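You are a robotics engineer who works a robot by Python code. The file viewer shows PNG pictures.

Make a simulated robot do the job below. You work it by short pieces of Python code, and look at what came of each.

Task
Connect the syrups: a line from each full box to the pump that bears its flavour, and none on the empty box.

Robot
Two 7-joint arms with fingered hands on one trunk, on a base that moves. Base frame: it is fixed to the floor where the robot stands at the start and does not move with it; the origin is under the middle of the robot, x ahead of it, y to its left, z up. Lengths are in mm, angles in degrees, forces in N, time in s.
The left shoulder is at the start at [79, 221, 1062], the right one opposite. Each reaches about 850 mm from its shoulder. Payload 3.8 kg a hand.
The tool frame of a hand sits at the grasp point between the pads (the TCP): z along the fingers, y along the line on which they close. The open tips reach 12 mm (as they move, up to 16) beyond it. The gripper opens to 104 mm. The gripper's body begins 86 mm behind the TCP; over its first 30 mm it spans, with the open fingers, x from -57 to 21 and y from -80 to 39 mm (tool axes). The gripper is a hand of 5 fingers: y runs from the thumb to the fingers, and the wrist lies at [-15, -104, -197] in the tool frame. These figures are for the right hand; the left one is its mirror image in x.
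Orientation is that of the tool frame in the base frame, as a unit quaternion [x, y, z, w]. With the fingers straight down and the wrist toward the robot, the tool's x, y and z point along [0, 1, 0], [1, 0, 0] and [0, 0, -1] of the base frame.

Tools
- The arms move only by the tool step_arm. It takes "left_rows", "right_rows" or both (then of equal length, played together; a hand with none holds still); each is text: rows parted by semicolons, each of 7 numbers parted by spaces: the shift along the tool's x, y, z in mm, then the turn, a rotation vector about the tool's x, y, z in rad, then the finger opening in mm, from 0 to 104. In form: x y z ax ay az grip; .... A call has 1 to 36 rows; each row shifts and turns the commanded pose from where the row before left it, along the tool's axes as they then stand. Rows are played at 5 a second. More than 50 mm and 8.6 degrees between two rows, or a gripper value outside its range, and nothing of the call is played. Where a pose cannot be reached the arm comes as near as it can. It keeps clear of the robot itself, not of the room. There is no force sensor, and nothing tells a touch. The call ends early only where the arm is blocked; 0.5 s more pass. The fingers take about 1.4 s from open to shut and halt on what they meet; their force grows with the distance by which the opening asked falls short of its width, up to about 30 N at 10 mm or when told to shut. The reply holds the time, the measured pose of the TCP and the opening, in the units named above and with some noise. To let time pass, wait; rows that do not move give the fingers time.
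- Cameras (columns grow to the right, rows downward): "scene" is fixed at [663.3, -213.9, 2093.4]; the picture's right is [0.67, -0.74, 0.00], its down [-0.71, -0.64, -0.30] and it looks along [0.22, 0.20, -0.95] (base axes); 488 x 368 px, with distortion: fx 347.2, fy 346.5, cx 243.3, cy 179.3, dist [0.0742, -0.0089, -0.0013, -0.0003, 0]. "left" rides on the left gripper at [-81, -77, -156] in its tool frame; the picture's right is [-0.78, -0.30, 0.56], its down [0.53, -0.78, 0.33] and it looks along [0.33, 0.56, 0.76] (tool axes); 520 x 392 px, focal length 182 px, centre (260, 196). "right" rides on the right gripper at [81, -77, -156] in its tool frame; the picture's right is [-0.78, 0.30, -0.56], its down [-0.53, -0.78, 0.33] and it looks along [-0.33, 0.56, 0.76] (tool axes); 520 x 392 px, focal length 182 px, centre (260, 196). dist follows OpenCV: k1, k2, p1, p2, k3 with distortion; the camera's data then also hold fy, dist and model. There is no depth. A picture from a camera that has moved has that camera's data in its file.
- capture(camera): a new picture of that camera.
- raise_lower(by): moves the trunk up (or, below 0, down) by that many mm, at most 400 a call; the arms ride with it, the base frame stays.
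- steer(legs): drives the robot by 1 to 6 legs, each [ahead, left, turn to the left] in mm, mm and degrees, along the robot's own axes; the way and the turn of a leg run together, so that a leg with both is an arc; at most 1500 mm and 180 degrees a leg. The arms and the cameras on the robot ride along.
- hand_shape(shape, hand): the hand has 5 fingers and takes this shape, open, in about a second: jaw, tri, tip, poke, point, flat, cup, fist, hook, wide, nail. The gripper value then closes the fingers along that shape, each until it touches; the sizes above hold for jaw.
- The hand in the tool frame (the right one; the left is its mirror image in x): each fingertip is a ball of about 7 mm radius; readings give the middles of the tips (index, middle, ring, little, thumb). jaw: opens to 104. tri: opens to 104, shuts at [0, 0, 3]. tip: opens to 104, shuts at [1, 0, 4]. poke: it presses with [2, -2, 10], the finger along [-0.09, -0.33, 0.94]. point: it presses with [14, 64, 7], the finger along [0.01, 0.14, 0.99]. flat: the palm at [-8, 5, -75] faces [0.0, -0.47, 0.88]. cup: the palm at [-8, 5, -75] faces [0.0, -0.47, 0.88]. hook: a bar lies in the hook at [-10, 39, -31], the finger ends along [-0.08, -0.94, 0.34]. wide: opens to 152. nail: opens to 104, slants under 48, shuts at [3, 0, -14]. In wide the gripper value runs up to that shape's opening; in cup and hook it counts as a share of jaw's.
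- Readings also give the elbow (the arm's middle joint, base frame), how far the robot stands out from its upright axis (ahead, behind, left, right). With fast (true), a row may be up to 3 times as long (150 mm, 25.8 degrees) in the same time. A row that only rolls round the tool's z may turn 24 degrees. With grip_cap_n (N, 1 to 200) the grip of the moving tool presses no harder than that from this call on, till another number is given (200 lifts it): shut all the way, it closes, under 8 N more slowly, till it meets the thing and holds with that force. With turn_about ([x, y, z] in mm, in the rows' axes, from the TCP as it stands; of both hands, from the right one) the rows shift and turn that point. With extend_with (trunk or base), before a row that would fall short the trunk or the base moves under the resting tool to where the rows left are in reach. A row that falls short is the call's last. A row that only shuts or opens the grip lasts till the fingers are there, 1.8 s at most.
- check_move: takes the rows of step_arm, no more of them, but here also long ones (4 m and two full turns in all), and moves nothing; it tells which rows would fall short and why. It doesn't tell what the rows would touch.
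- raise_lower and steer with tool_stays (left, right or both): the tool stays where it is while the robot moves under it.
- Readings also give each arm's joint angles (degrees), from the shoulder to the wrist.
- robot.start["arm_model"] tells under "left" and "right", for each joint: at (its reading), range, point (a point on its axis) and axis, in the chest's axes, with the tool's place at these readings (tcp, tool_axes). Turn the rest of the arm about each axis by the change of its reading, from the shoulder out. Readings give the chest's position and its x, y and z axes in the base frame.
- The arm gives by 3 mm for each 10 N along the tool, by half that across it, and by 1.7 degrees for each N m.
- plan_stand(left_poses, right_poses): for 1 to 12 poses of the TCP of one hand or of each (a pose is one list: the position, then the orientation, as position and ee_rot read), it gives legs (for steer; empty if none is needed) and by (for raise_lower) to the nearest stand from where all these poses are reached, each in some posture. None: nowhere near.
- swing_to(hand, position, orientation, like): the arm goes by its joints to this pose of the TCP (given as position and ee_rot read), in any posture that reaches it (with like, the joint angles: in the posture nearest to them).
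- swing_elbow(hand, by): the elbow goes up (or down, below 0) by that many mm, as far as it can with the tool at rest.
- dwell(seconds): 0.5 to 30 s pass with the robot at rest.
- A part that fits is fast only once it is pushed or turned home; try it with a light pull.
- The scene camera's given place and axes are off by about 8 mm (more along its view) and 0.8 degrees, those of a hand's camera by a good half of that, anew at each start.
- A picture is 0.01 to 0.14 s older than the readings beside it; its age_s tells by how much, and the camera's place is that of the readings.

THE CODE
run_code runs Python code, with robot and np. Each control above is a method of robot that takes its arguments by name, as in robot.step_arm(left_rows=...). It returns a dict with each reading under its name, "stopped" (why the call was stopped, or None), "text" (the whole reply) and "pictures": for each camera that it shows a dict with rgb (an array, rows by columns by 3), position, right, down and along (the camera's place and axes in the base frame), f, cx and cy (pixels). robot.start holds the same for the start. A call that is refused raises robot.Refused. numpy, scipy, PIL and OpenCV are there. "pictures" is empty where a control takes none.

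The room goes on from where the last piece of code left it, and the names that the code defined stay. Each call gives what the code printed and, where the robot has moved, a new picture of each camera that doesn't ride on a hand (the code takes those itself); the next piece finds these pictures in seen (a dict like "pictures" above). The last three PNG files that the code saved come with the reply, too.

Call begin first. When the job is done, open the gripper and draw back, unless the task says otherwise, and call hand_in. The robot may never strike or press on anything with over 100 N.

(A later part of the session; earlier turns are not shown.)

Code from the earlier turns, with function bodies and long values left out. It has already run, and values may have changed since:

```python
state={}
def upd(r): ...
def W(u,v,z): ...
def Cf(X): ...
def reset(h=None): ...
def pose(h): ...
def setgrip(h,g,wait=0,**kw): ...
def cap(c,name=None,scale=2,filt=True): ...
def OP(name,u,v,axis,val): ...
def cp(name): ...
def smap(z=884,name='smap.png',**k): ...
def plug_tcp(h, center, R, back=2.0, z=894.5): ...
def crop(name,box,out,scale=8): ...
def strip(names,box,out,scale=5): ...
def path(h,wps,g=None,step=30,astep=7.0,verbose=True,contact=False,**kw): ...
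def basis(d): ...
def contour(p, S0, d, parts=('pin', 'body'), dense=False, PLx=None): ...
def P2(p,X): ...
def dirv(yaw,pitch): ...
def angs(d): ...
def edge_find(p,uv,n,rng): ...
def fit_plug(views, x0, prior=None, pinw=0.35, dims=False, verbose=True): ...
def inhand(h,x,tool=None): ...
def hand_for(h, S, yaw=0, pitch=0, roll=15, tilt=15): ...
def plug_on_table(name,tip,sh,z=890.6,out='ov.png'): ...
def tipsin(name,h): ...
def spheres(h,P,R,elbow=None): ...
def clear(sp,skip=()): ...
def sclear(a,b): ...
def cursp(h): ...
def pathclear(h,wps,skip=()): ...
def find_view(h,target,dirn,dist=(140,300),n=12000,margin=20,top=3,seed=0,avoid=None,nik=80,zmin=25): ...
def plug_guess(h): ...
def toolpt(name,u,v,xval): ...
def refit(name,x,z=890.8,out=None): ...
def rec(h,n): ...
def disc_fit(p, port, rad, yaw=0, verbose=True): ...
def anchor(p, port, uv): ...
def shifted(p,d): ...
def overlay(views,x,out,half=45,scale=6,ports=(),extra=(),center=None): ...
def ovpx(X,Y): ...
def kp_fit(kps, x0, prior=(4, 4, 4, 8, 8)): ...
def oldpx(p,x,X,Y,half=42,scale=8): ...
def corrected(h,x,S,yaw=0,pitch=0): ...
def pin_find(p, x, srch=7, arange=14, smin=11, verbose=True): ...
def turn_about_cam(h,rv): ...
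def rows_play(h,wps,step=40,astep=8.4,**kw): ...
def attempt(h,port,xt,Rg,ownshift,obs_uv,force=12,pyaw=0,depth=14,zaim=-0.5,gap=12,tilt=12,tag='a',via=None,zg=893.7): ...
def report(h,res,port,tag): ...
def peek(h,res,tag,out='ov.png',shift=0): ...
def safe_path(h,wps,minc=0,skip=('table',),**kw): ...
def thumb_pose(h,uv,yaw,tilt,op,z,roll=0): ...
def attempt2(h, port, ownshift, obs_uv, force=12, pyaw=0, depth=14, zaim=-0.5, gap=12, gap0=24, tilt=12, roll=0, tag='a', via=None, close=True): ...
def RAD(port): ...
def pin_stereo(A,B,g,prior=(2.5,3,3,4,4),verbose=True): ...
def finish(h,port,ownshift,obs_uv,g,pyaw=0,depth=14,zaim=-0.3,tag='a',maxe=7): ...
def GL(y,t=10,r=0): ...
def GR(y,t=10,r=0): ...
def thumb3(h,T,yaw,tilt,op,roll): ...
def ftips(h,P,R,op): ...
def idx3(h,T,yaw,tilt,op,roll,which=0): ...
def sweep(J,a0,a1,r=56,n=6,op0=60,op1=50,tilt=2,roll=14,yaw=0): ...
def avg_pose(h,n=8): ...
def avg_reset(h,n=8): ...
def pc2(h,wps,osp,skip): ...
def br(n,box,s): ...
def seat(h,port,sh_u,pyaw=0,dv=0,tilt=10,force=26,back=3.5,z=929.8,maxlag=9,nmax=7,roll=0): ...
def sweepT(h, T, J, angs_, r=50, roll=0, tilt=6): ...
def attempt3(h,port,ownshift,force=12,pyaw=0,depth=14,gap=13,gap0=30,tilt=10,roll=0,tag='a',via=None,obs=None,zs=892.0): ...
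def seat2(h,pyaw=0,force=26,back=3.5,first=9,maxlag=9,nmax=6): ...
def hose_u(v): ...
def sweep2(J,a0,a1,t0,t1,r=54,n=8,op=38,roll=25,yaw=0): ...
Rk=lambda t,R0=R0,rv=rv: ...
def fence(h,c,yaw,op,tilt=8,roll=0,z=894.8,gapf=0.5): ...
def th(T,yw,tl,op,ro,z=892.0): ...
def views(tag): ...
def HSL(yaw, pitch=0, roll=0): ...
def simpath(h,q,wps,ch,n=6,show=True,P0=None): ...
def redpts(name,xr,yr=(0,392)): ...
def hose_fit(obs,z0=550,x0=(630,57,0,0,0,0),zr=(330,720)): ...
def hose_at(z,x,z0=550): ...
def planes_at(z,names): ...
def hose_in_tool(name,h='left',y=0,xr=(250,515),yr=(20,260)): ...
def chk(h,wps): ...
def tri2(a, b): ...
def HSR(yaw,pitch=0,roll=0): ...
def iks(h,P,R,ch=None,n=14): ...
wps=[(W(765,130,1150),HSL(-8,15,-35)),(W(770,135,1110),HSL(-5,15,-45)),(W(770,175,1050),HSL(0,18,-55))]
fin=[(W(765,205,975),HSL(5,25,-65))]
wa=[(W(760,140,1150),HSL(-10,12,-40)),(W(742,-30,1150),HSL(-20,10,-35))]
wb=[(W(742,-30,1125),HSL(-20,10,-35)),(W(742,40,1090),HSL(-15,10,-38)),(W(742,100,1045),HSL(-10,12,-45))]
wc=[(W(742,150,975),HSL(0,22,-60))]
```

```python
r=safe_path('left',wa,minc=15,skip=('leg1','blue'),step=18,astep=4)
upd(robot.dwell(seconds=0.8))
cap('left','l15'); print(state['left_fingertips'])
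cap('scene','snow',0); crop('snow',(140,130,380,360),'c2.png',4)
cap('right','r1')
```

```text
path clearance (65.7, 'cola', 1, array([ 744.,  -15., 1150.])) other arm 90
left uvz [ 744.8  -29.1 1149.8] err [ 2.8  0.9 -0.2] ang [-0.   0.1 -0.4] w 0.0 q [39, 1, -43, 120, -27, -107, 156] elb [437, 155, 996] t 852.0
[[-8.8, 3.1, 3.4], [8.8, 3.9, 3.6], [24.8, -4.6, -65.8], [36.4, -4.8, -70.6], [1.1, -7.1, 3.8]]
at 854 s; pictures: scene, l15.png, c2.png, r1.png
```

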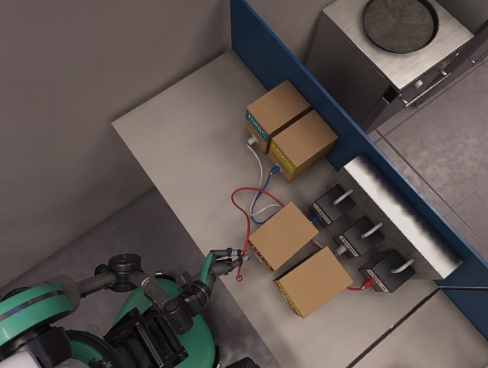

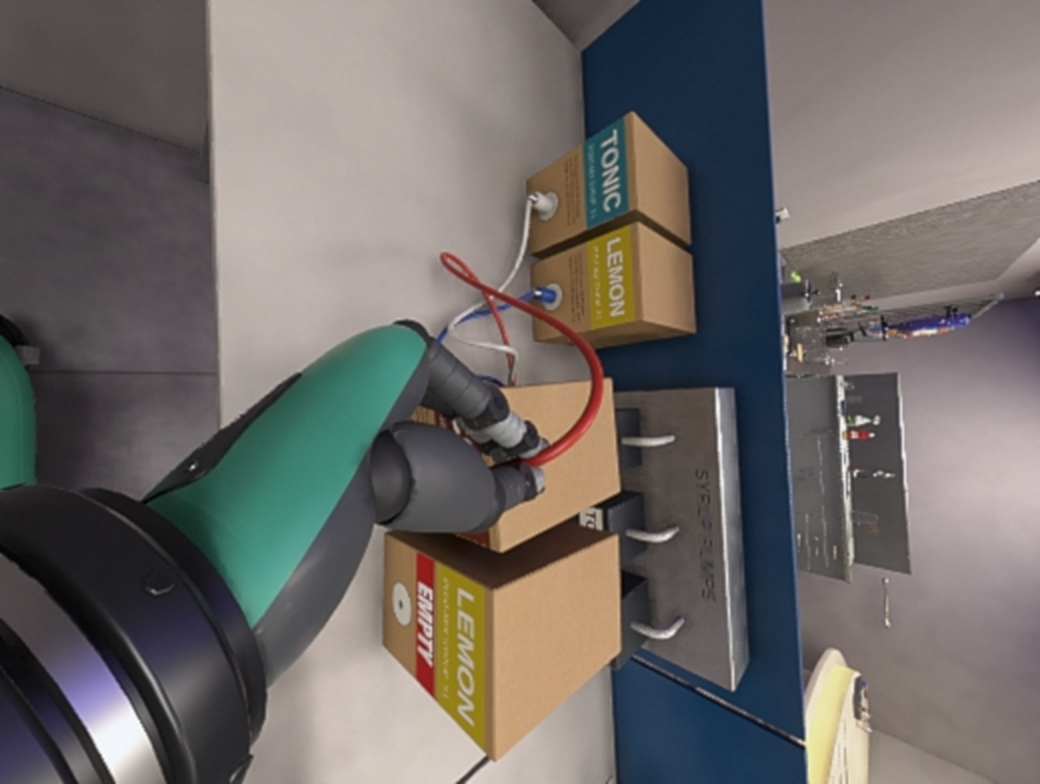

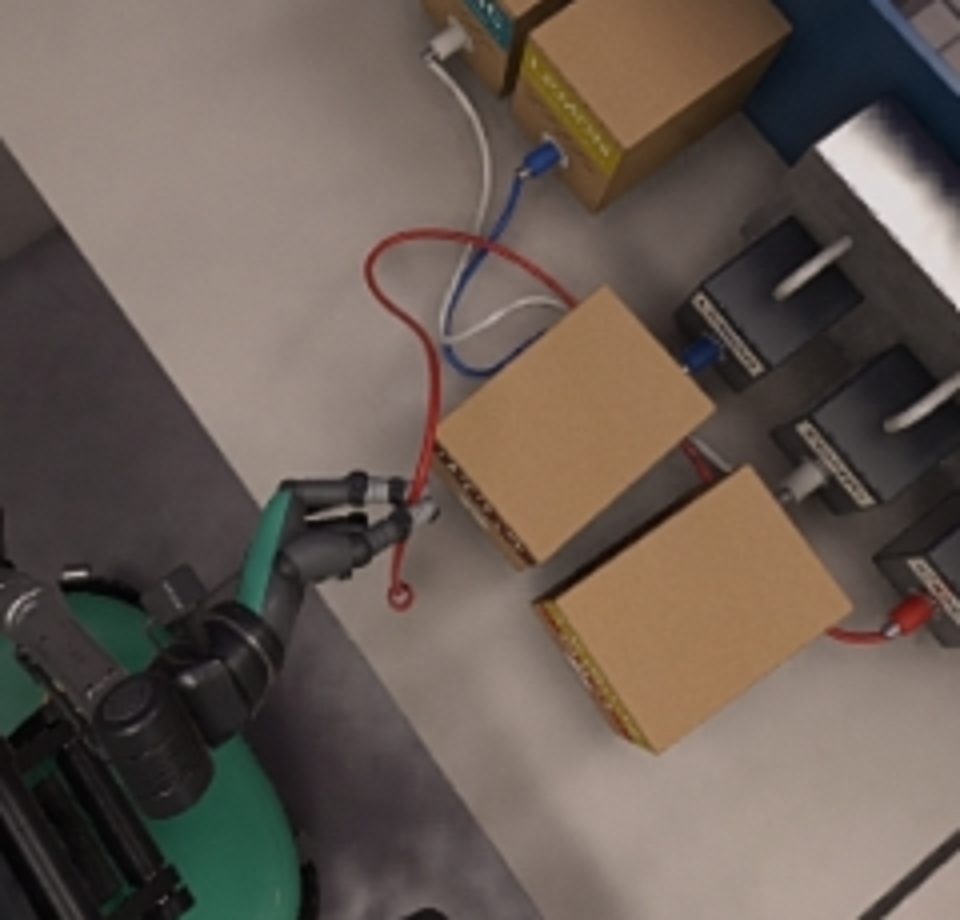

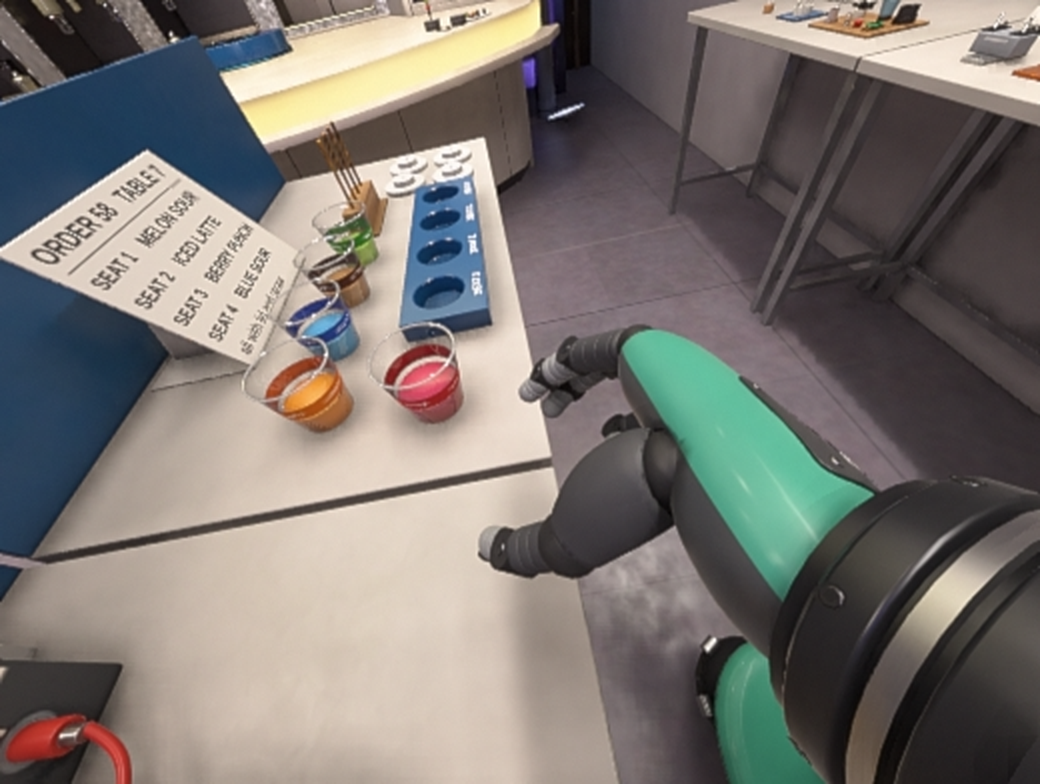

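```python
print(OP('snow',3*(140+400/4),3*(130+595/4),2,975))
wb=[(W(755,-20,1145),HSL(-5,8,-35)),(W(755,0,1120),HSL(-3,8,-35)),(W(755,65,1088),HSL(0,8,-36)),(W(752,120,1045),HSL(0,12,-42))]
wc=[(W(748,165,975),HSL(3,22,-58))]
if chk('left',wb+wc):
    r=safe_path('left',wb,minc=12,skip=('leg1','blue'),step=14,astep=4)
    cap('left','l15'); print(state['left_fingertips'])
    cap('scene','snow',0); crop('snow',(140,130,380,360),'c2.png',4)
```

```text
[705.3 -66.2 975. ]
every row is in reach
left fingertips at the last pose, as now bent (base frame): [[772.0, 29.0, 975.0], [766.0, 16.0, 966.0], [699.0, 7.0, 990.0], [691.0, -3.0, 987.0], [771.0, 16.0, 978.0]]
path clearance (30.3, 'cola', 0, array([ 755.,   35., 1103.])) other arm 42
left uvz [ 753.3  118.5 1047.1] err [ 1.3 -1.5  2.1] ang [-0.1  0.  -0.1] w 0.0 q [20, 7, -28, 121, -35, -99, 165] elb [359, 188, 952] t 858.5
[[-8.8, 3.1, 3.4], [8.3, 3.0, 2.9], [24.8, -4.6, -65.8], [36.4, -4.8, -70.6], [1.1, -7.1, 3.8]]
at 859 s; pictures: scene, l15.png, c2.png
```

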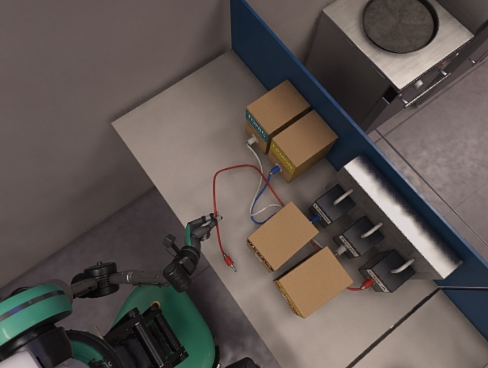

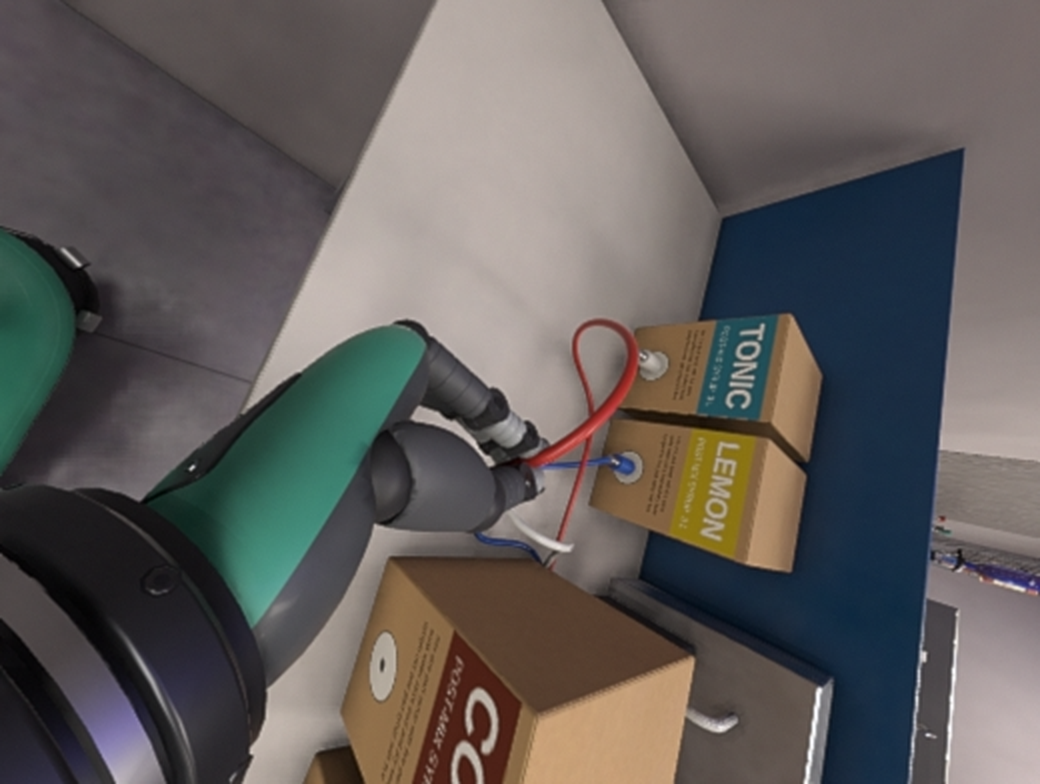

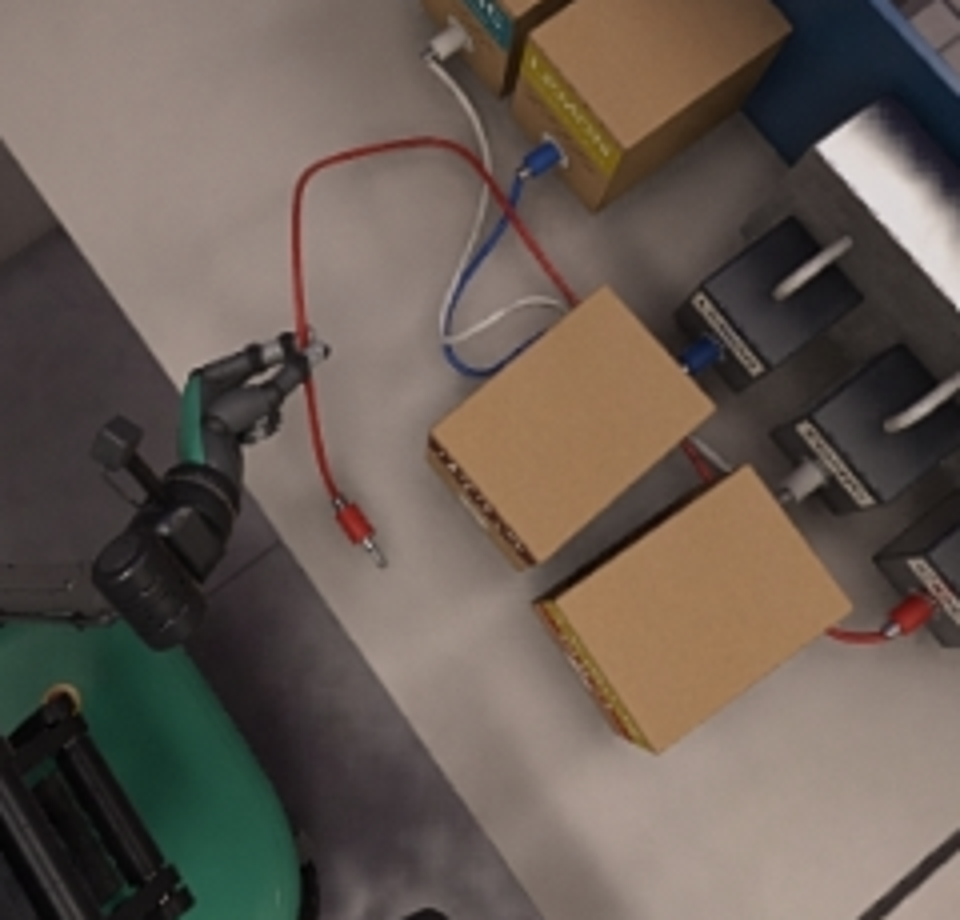

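```python
best=None
for w in [(W(760,160,935),HSL(10,42,-62)),(W(760,160,940),HSL(5,38,-60)),(W(760,160,950),HSL(5,30,-58)),(W(760,160,965),HSL(3,22,-58))]:
    wc=[(W(757,145,1000),HSL(3,20,-52)),w]
    c=pathclear('left',wc,skip=('leg1','blue'))
    if c>8 and chk('left',wc): best=wc; break
print(Cf(best[-1][0]))
r=path('left',best,step=14,astep=4)
cap('left','l15'); print(state['left_fingertips'])
smap(z=886,name='m1.png',ur=(600,1100),vr=(-300,500),s=1.3)
```

```text
path clearance (21.4, 'table', 1, array([760., 160., 935.])) other arm 166
every row is in reach
left fingertips at the last pose, as now bent (base frame): [[781.0, 24.0, 932.0], [775.0, 9.0, 926.0], [722.0, -8.0, 972.0], [715.0, -19.0, 972.0], [784.0, 11.0, 935.0]]
[760. 160. 935.]
left uvz [760.3 158.9 933.2] err [ 0.3 -1.1 -1.8] ang [ 0.1 -0.2  0.1] w 0.0 q [28, -2, -12, 99, -20, -115, 172] elb [400, 148, 971] t 861.3
[[-8.8, 3.1, 3.4], [8.3, 3.0, 2.9], [24.8, -4.6, -65.8], [36.4, -4.8, -70.6], [1.1, -7.1, 3.8]]
at 861 s; pictures: scene, l15.png, m1.png
```

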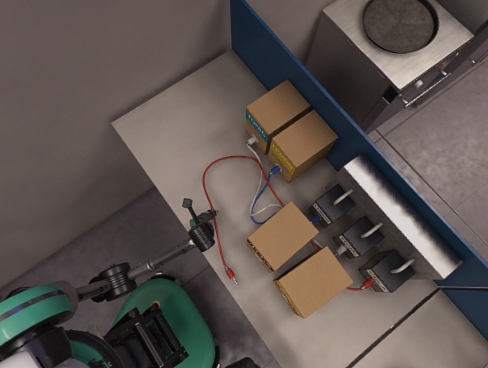

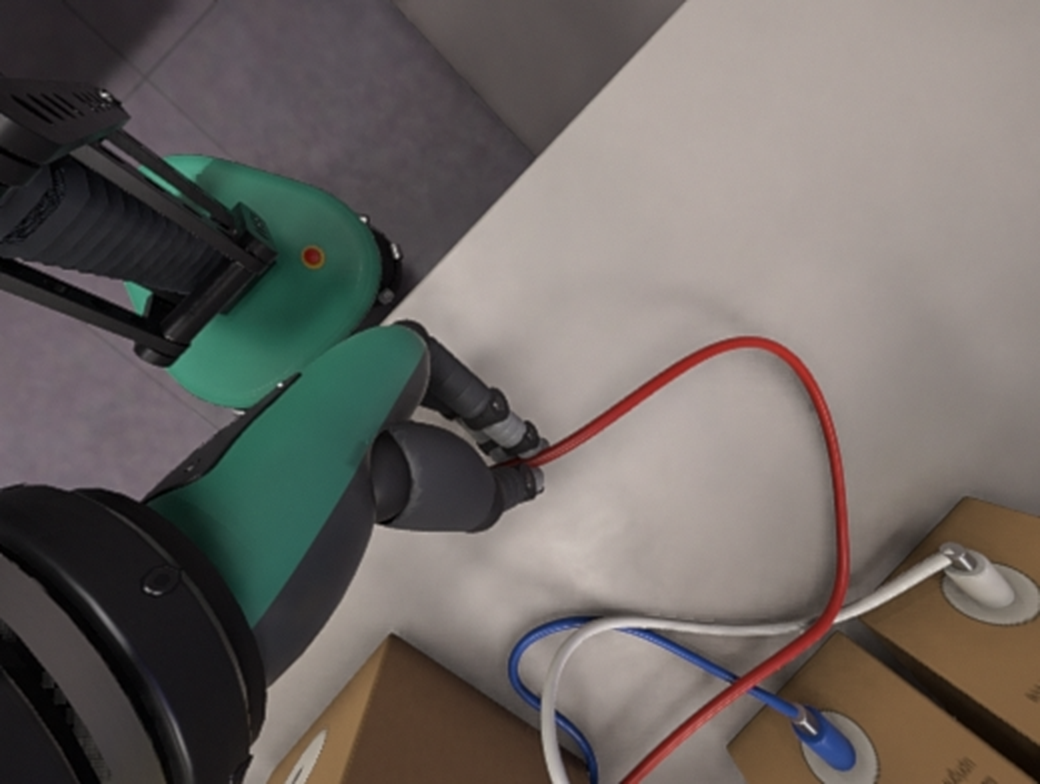

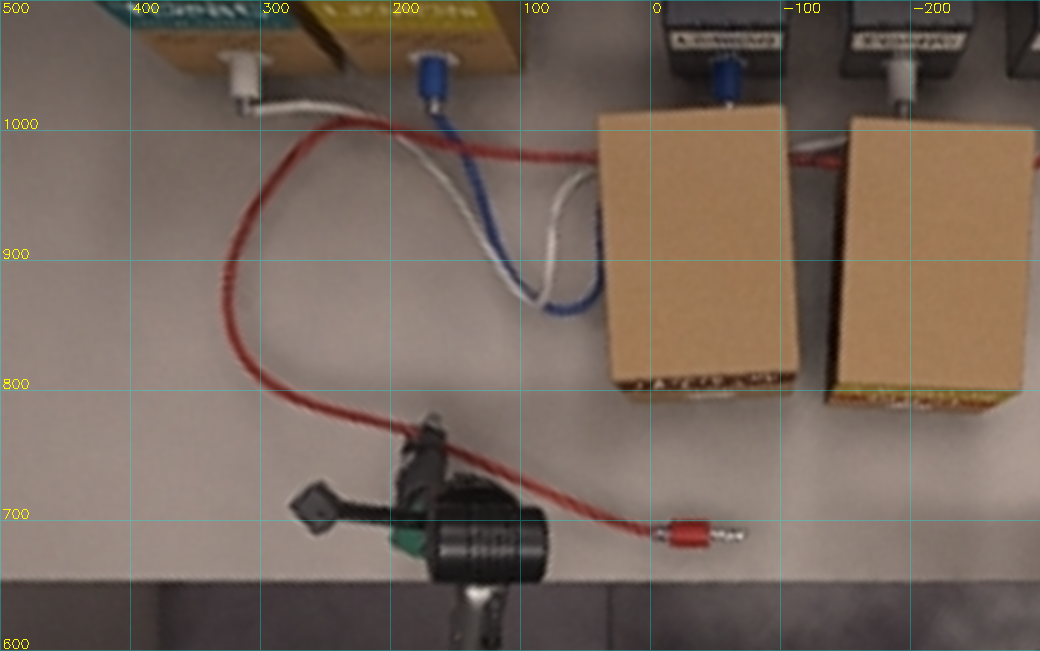

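```python
wc=[(W(790,200,935),HSL(10,42,-58)),(W(805,215,922),HSL(14,48,-55))]
c=pathclear('left',wc,skip=('leg1','blue'))
if chk('left',wc) and c>5:
    r=path('left',wc,step=10,astep=4)
    upd(robot.dwell(seconds=1.0))
    cap('left','l15'); print(state['left_fingertips'])
    smap(z=886,name='m1.png',ur=(600,1100),vr=(-300,500),s=1.3)
```

```text
path clearance (14.2, 'table', 1, array([805., 215., 922.])) other arm 235
every row is in reach
left fingertips at the last pose, as now bent (base frame): [[835.0, 70.0, 920.0], [829.0, 55.0, 914.0], [780.0, 36.0, 963.0], [773.0, 25.0, 963.0], [838.0, 57.0, 922.0]]
left uvz [805.1 215.4 920.7] err [ 0.1  0.4 -1.3] ang [-0.2  0.1  0.2] w 0.0 q [39, 1, -8, 81, -18, -112, 165] elb [445, 170, 1007] t 863.6
[[-8.8, 3.1, 3.4], [8.3, 3.0, 2.9], [24.8, -4.6, -65.8], [36.4, -4.8, -70.6], [1.1, -7.1, 3.8]]
at 865 s; pictures: scene, l15.png, m1.png
```

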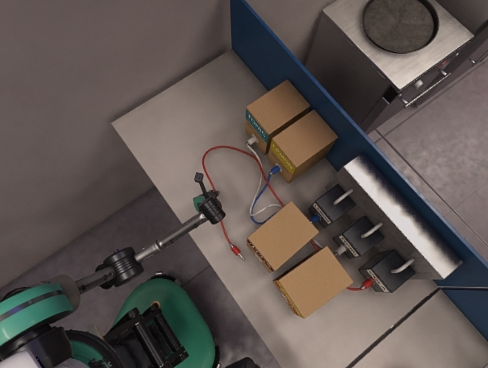

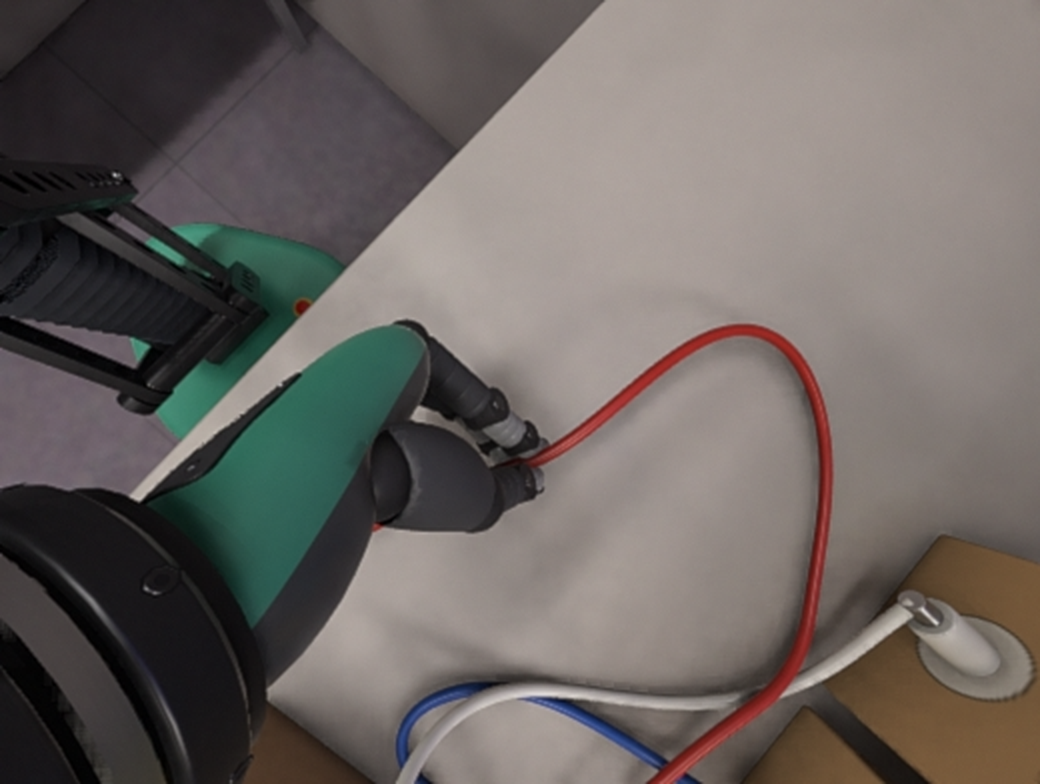

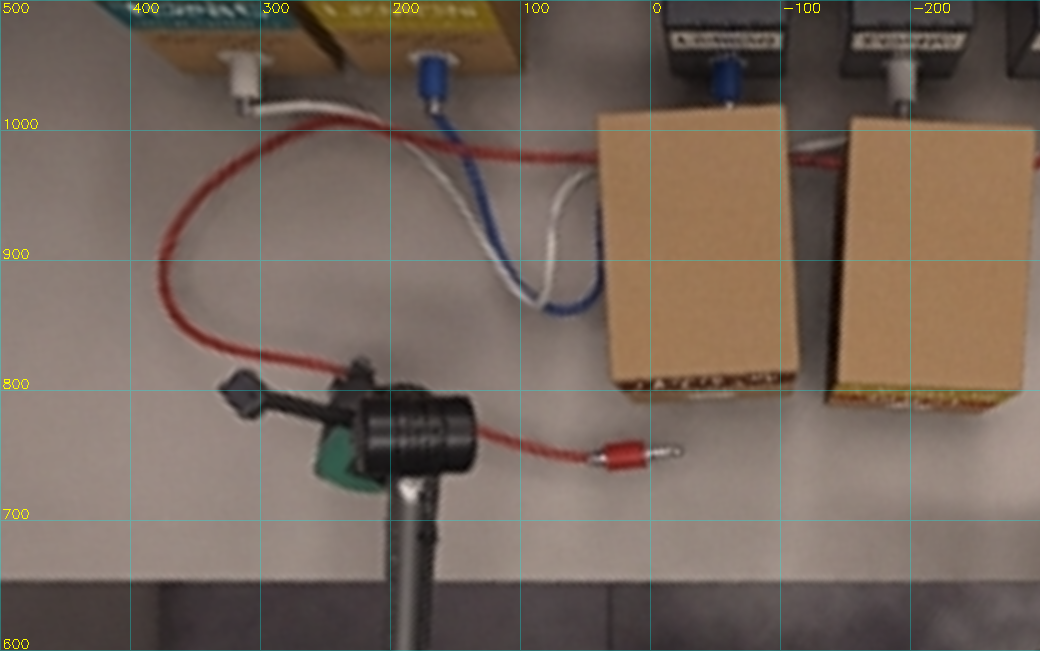

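```python
setgrip('left',22)
cap('left','l15')
smap(z=886,name='m0.png',ur=(600,1100),vr=(-300,500),s=1.3)
upd(robot.dwell(seconds=2.0))
smap(z=886,name='m1.png',ur=(600,1100),vr=(-300,500),s=1.3)
```

```text
left width 23.6 tips [[-8.8, 18.3, 4.2], [8.1, 17.8, 4.2], [24.6, -7.3, -56.0], [35.6, -8.2, -62.4], [-0.4, -18.9, 3.7]]
at 868 s; pictures: scene, l15.png, m0.png, m1.png
```

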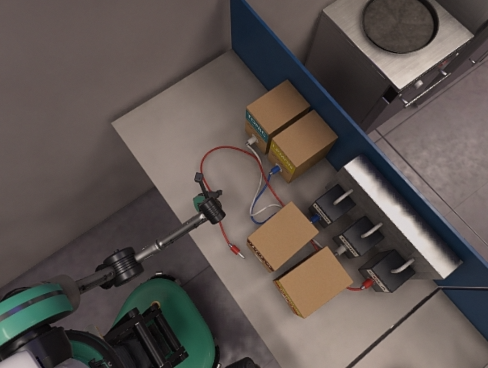

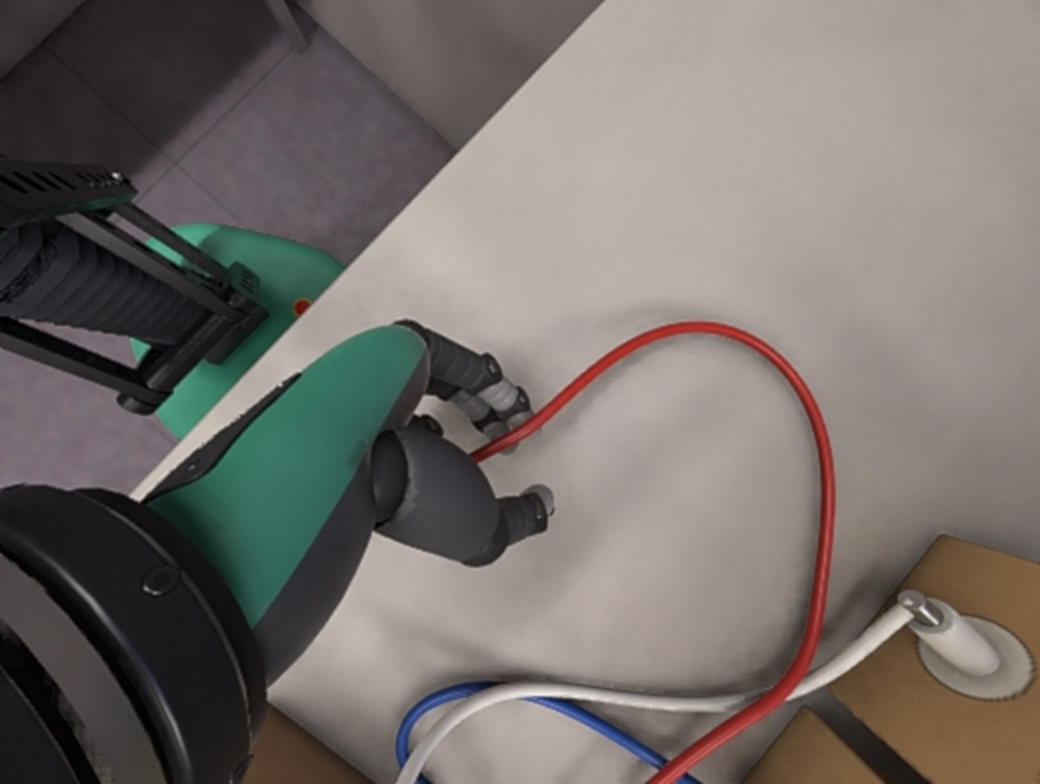

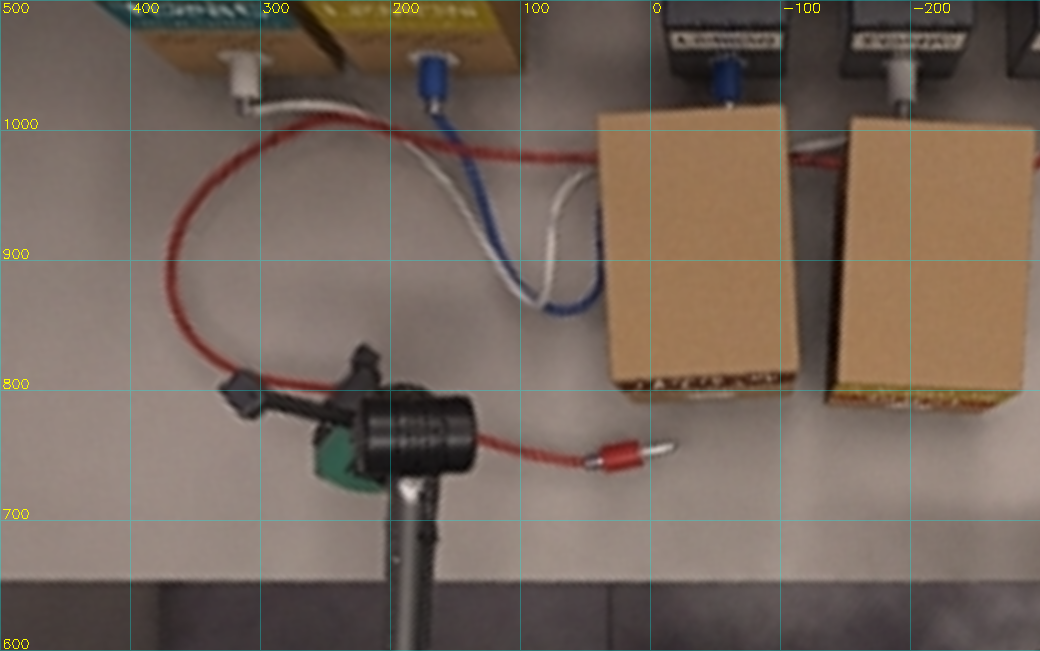

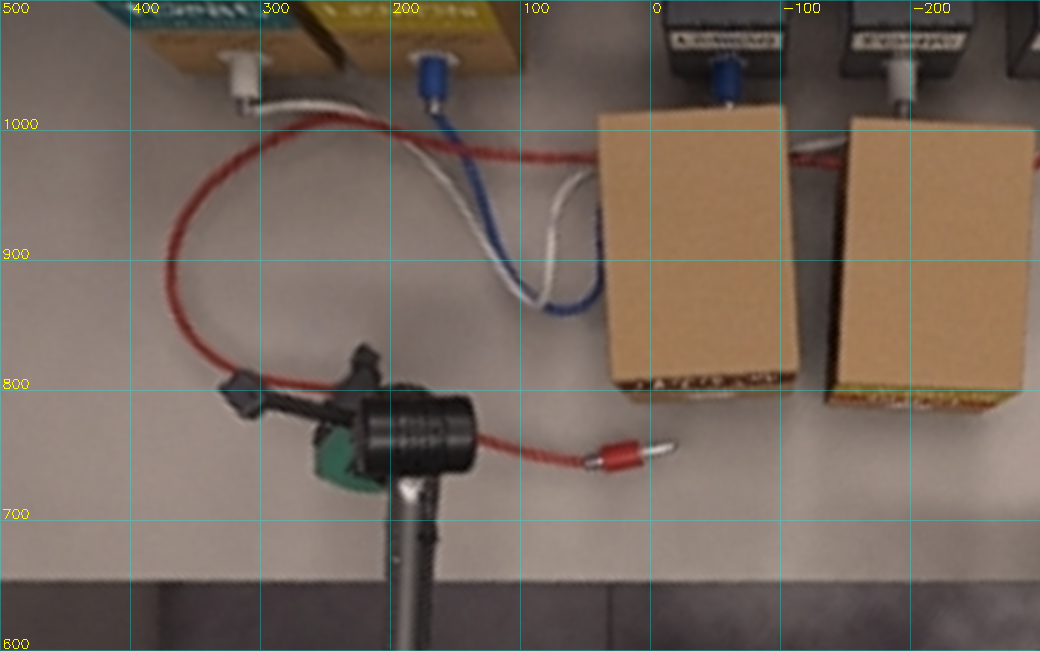

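```python
P,R=pose('left'); p=Cf(P)
r=path('left',[(W(p[0]-35,p[1]+3,p[2]-3),R)],step=35)
upd(robot.dwell(seconds=0.5))
cap('left','l15')
smap(z=886,name='m1.png',ur=(600,1100),vr=(-300,500),s=1.3)
```

```text
left uvz [770.9 217.9 918.9] err [ 0.9 -0.2  0.4] ang [-0.1 -0.1 -0. ] w 23.6 q [32, 1, -6, 91, -21, -115, 163] elb [416, 167, 985] t 868.8
at 869 s; pictures: scene, l15.png, m1.png
```

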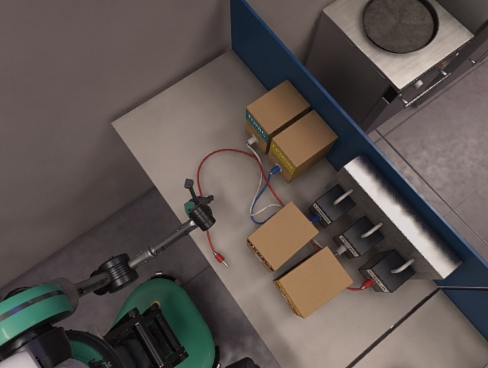

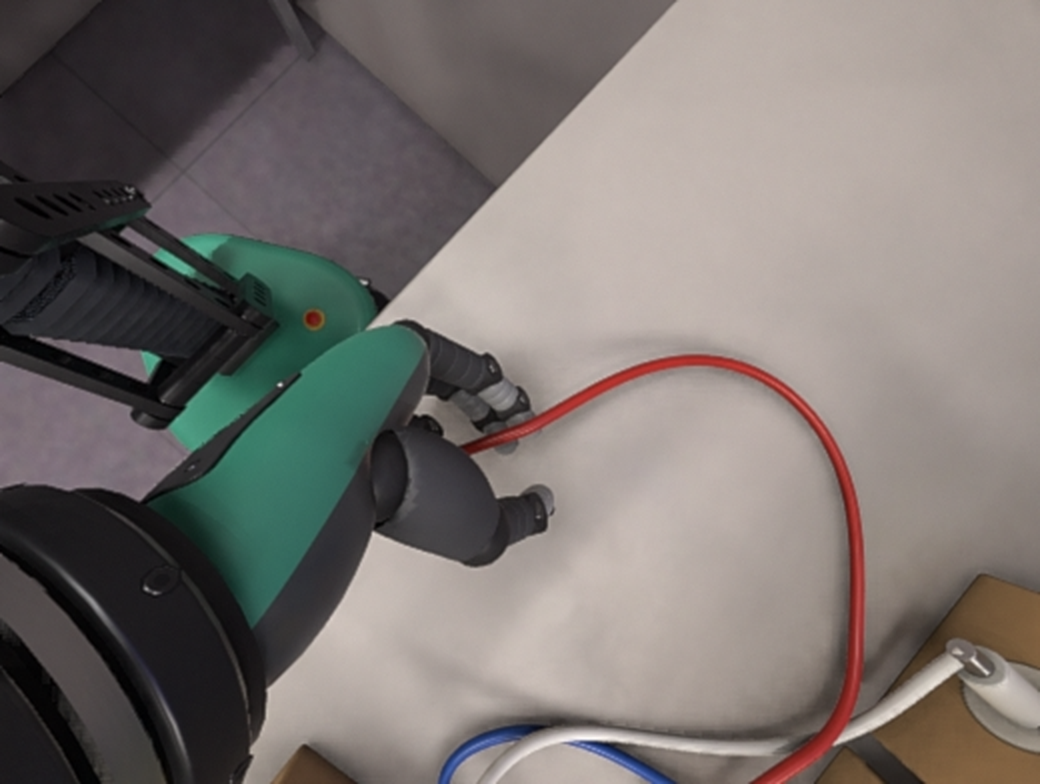

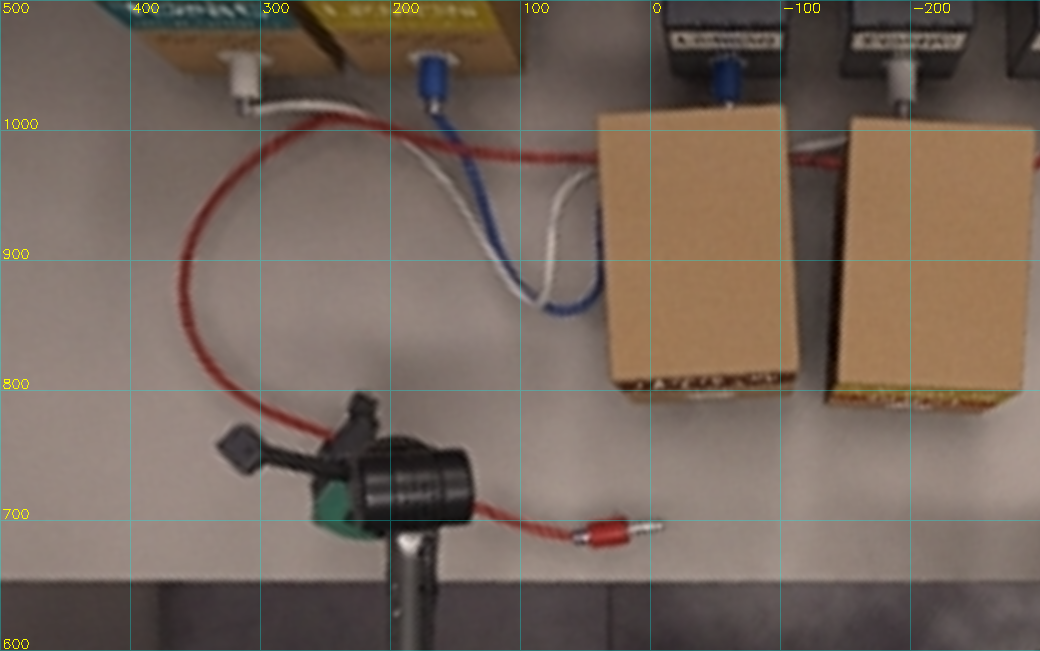

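```python
setgrip('left',0,grip_cap_n=8)
P,R=pose('left')
wc=[(W(790,205,920),R),(W(785,110,918),HSL(12,46,-55))]
c=pathclear('left',wc,skip=('leg1','blue'))
if chk('left',wc) and c>5:
    r=path('left',wc,step=10,astep=4)
    upd(robot.dwell(seconds=0.6))
    cap('left','l15'); print(state['left_fingertips'])
    smap(z=886,name='m1.png',ur=(600,1100),vr=(-300,500),s=1.3)
```

```text
left width 0.0 tips [[-10.2, 2.8, 4.3], [8.1, 1.4, 4.5], [24.6, -7.3, -56.0], [35.6, -8.2, -62.4], [-0.1, -10.4, 4.9]]
path clearance (8.7, 'table', 1, array([785., 110., 918.])) other arm 194
every row is in reach
left fingertips at the last pose, as now bent (base frame): [[797.0, -28.0, 917.0], [792.0, -44.0, 911.0], [747.0, -64.0, 952.0], [740.0, -74.0, 953.0], [801.0, -43.0, 920.0]]
left uvz [783.4 110.5 920.3] err [-1.6  0.5  2.3] ang [-0.2  0.   0.2] w 0.0 q [36, -8, -16, 84, -24, -114, 173] elb [428, 122, 995] t 874.0
[[-10.3, 1.4, 3.9], [8.5, -1.4, 4.4], [24.6, -5.5, -66.0], [37.0, -6.0, -71.2], [0.7, -7.5, 3.1]]
at 875 s; pictures: scene, l15.png, m1.png
```

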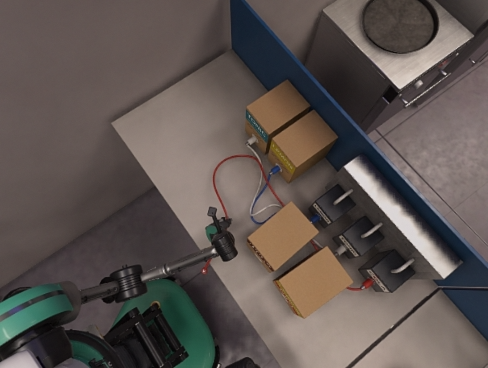

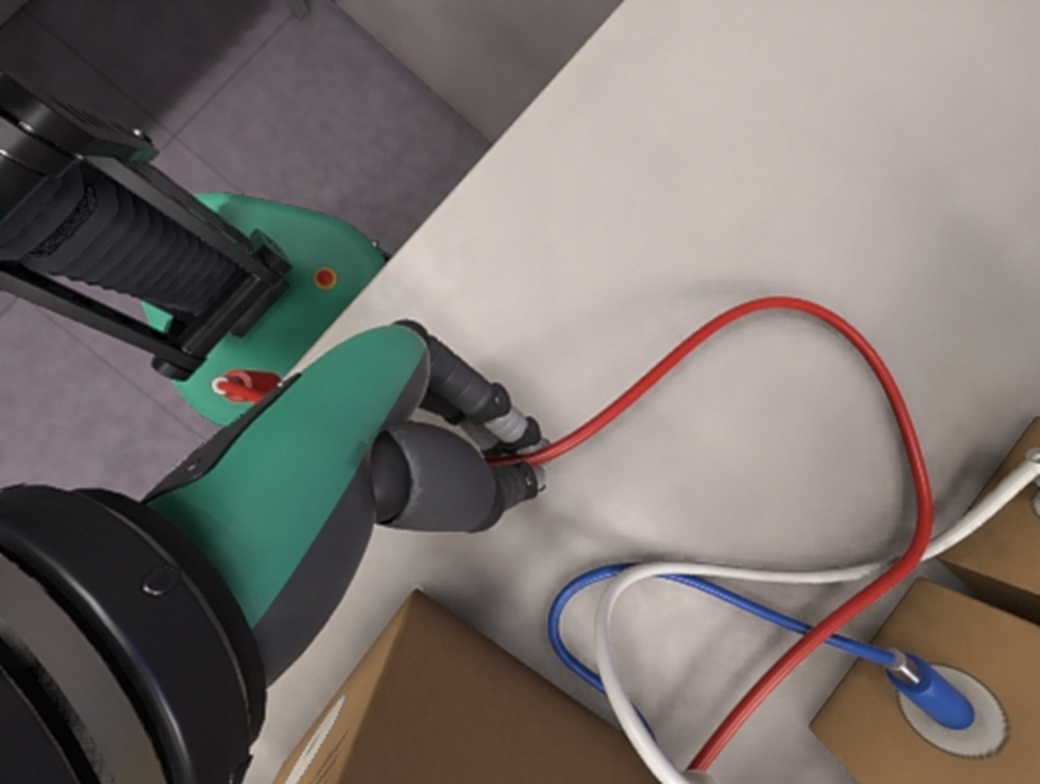

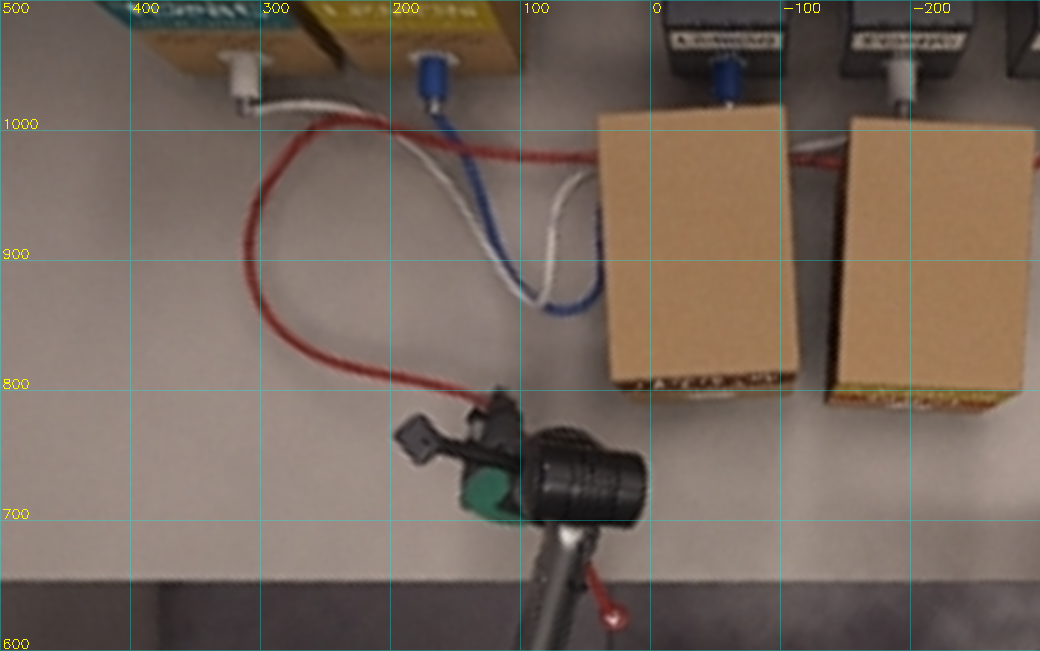

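```python
crop('l15',(200,170,340,290),'c.png',6)
wa=[(W(750,115,960),HSL(5,38,-52)),(W(715,110,1040),HSL(0,22,-45)),(W(715,90,1150),HSL(-8,10,-36))]
c=pathclear('left',wa,skip=('leg1','blue'))
if chk('left',wa) and c>5:
    r=path('left',wa,step=16,astep=4)
    upd(robot.dwell(seconds=0.6))
    cap('left','l16'); print(state['left_fingertips'])
    cap('scene','snow',0); crop('snow',(140,130,380,360),'c2.png',4)
```

```text
path clearance (12.7, 'table', 1, array([781., 111., 923.])) other arm 156
every row is in reach
left fingertips at the last pose, as now bent (base frame): [[726.0, -40.0, 1155.0], [720.0, -52.0, 1143.0], [649.0, -41.0, 1143.0], [640.0, -47.0, 1135.0], [721.0, -52.0, 1153.0]]
left uvz [ 713.8   90.8 1149.8] err [-1.2  0.8 -0.2] ang [ 0.2  0.  -0.1] w 0.0 q [30, 8, -33, 133, -33, -112, 151] elb [403, 191, 972] t 881.9
[[-10.3, 1.4, 3.9], [8.5, -1.4, 4.4], [24.6, -5.5, -66.0], [37.0, -6.0, -71.2], [0.7, -7.5, 3.1]]
at 883 s; pictures: scene, c.png, l16.png, c2.png
```

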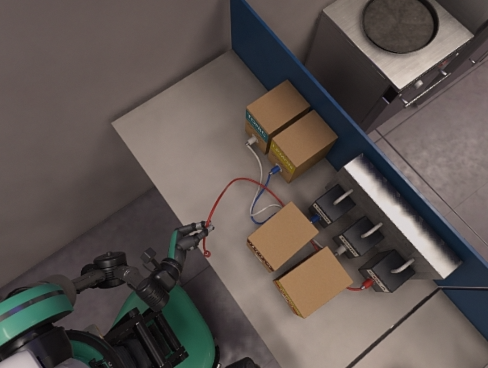

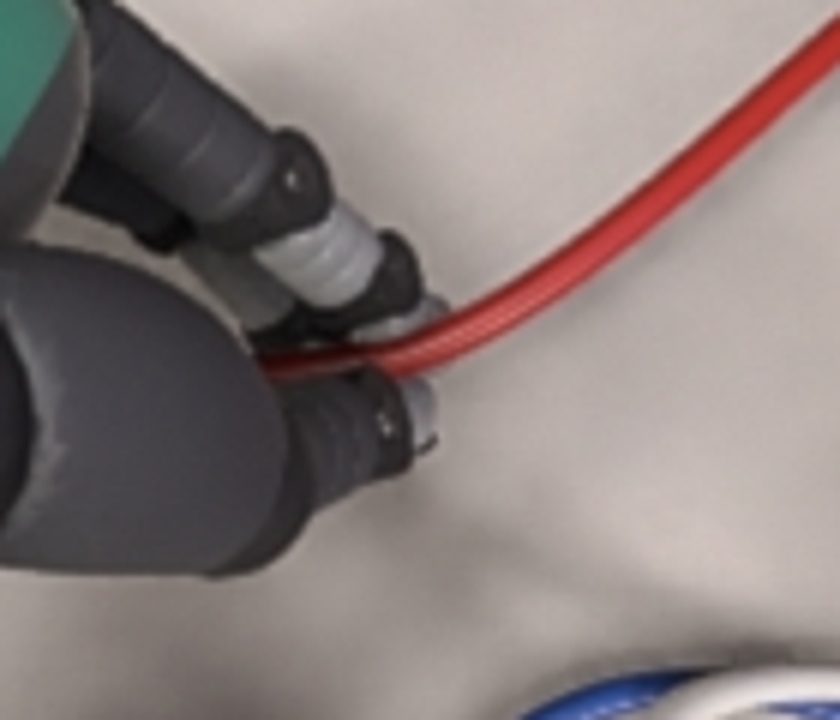

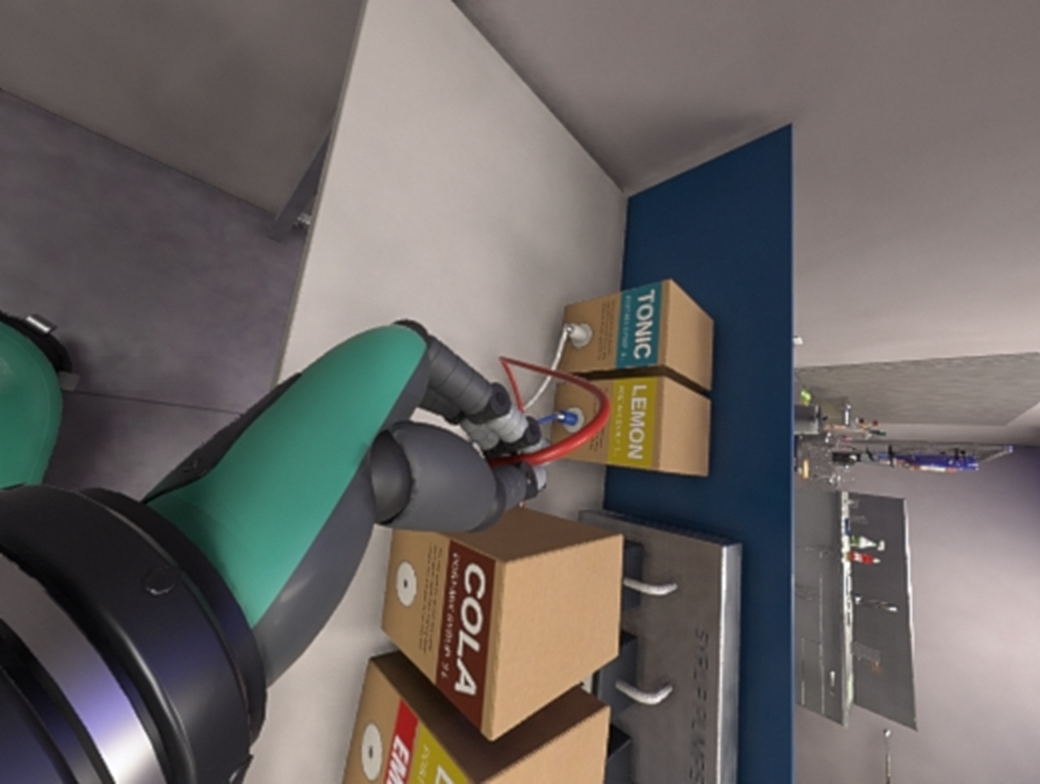

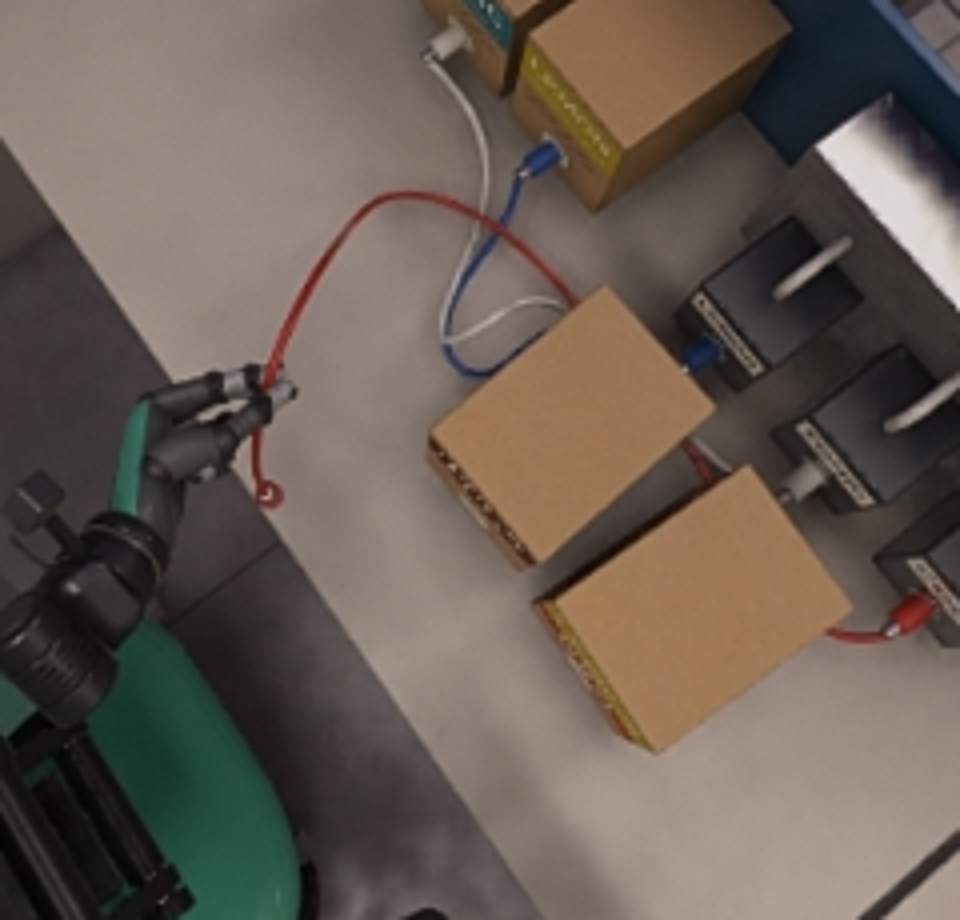

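```python
wb0=[(W(757,-25,1155),HSL(-4,6,-34))]
wb=[(W(757,-5,1120),HSL(-2,6,-35)),(W(757,60,1088),HSL(1,6,-36)),(W(760,120,1045),HSL(3,9,-42))]
wc=[(W(775,155,1000),HSL(5,18,-50)),(W(800,195,935),HSL(12,40,-58))]
c=pathclear('left',wb0+wb+wc,skip=('leg1','blue'))
if chk('left',wb0+wb+wc) and c>10:
    r=path('left',wb0,step=16,astep=4)
    upd(robot.dwell(seconds=0.8))
    cap('scene','snow',0); crop('snow',(140,130,380,360),'c.png',4)
    r=path('left',wb,step=14,astep=4)
    cap('left','l16',0); print(state['left_fingertips'])
    cap('scene','snow',0); crop('snow',(140,130,380,360),'c2.png',4)
```

```text
path clearance (20.5, 'table', 1, array([800., 195., 935.])) other arm 35
every row is in reach
left fingertips at the last pose, as now bent (base frame): [[828.0, 50.0, 934.0], [825.0, 34.0, 930.0], [768.0, 16.0, 970.0], [760.0, 6.0, 969.0], [830.0, 38.0, 937.0]]
left uvz [ 755.9  -26.  1154.4] err [-1.1 -1.  -0.6] ang [-0.  -0.1  0.1] w 0.0 q [46, -1, -50, 108, -36, -115, 170] elb [463, 137, 1025] t 885.7
left uvz [ 761.7  122.  1045.2] err [1.7 2.  0.2] ang [ 0.2 -0.   0.1] w 0.0 q [22, 9, -31, 118, -36, -99, 172] elb [365, 197, 957] t 890.4
[[-10.3, 1.4, 3.9], [7.7, -1.6, 4.1], [24.6, -5.5, -66.0], [37.0, -6.0, -71.2], [0.7, -7.5, 3.1]]
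at 890 s; pictures: scene, c.png, c2.png
```

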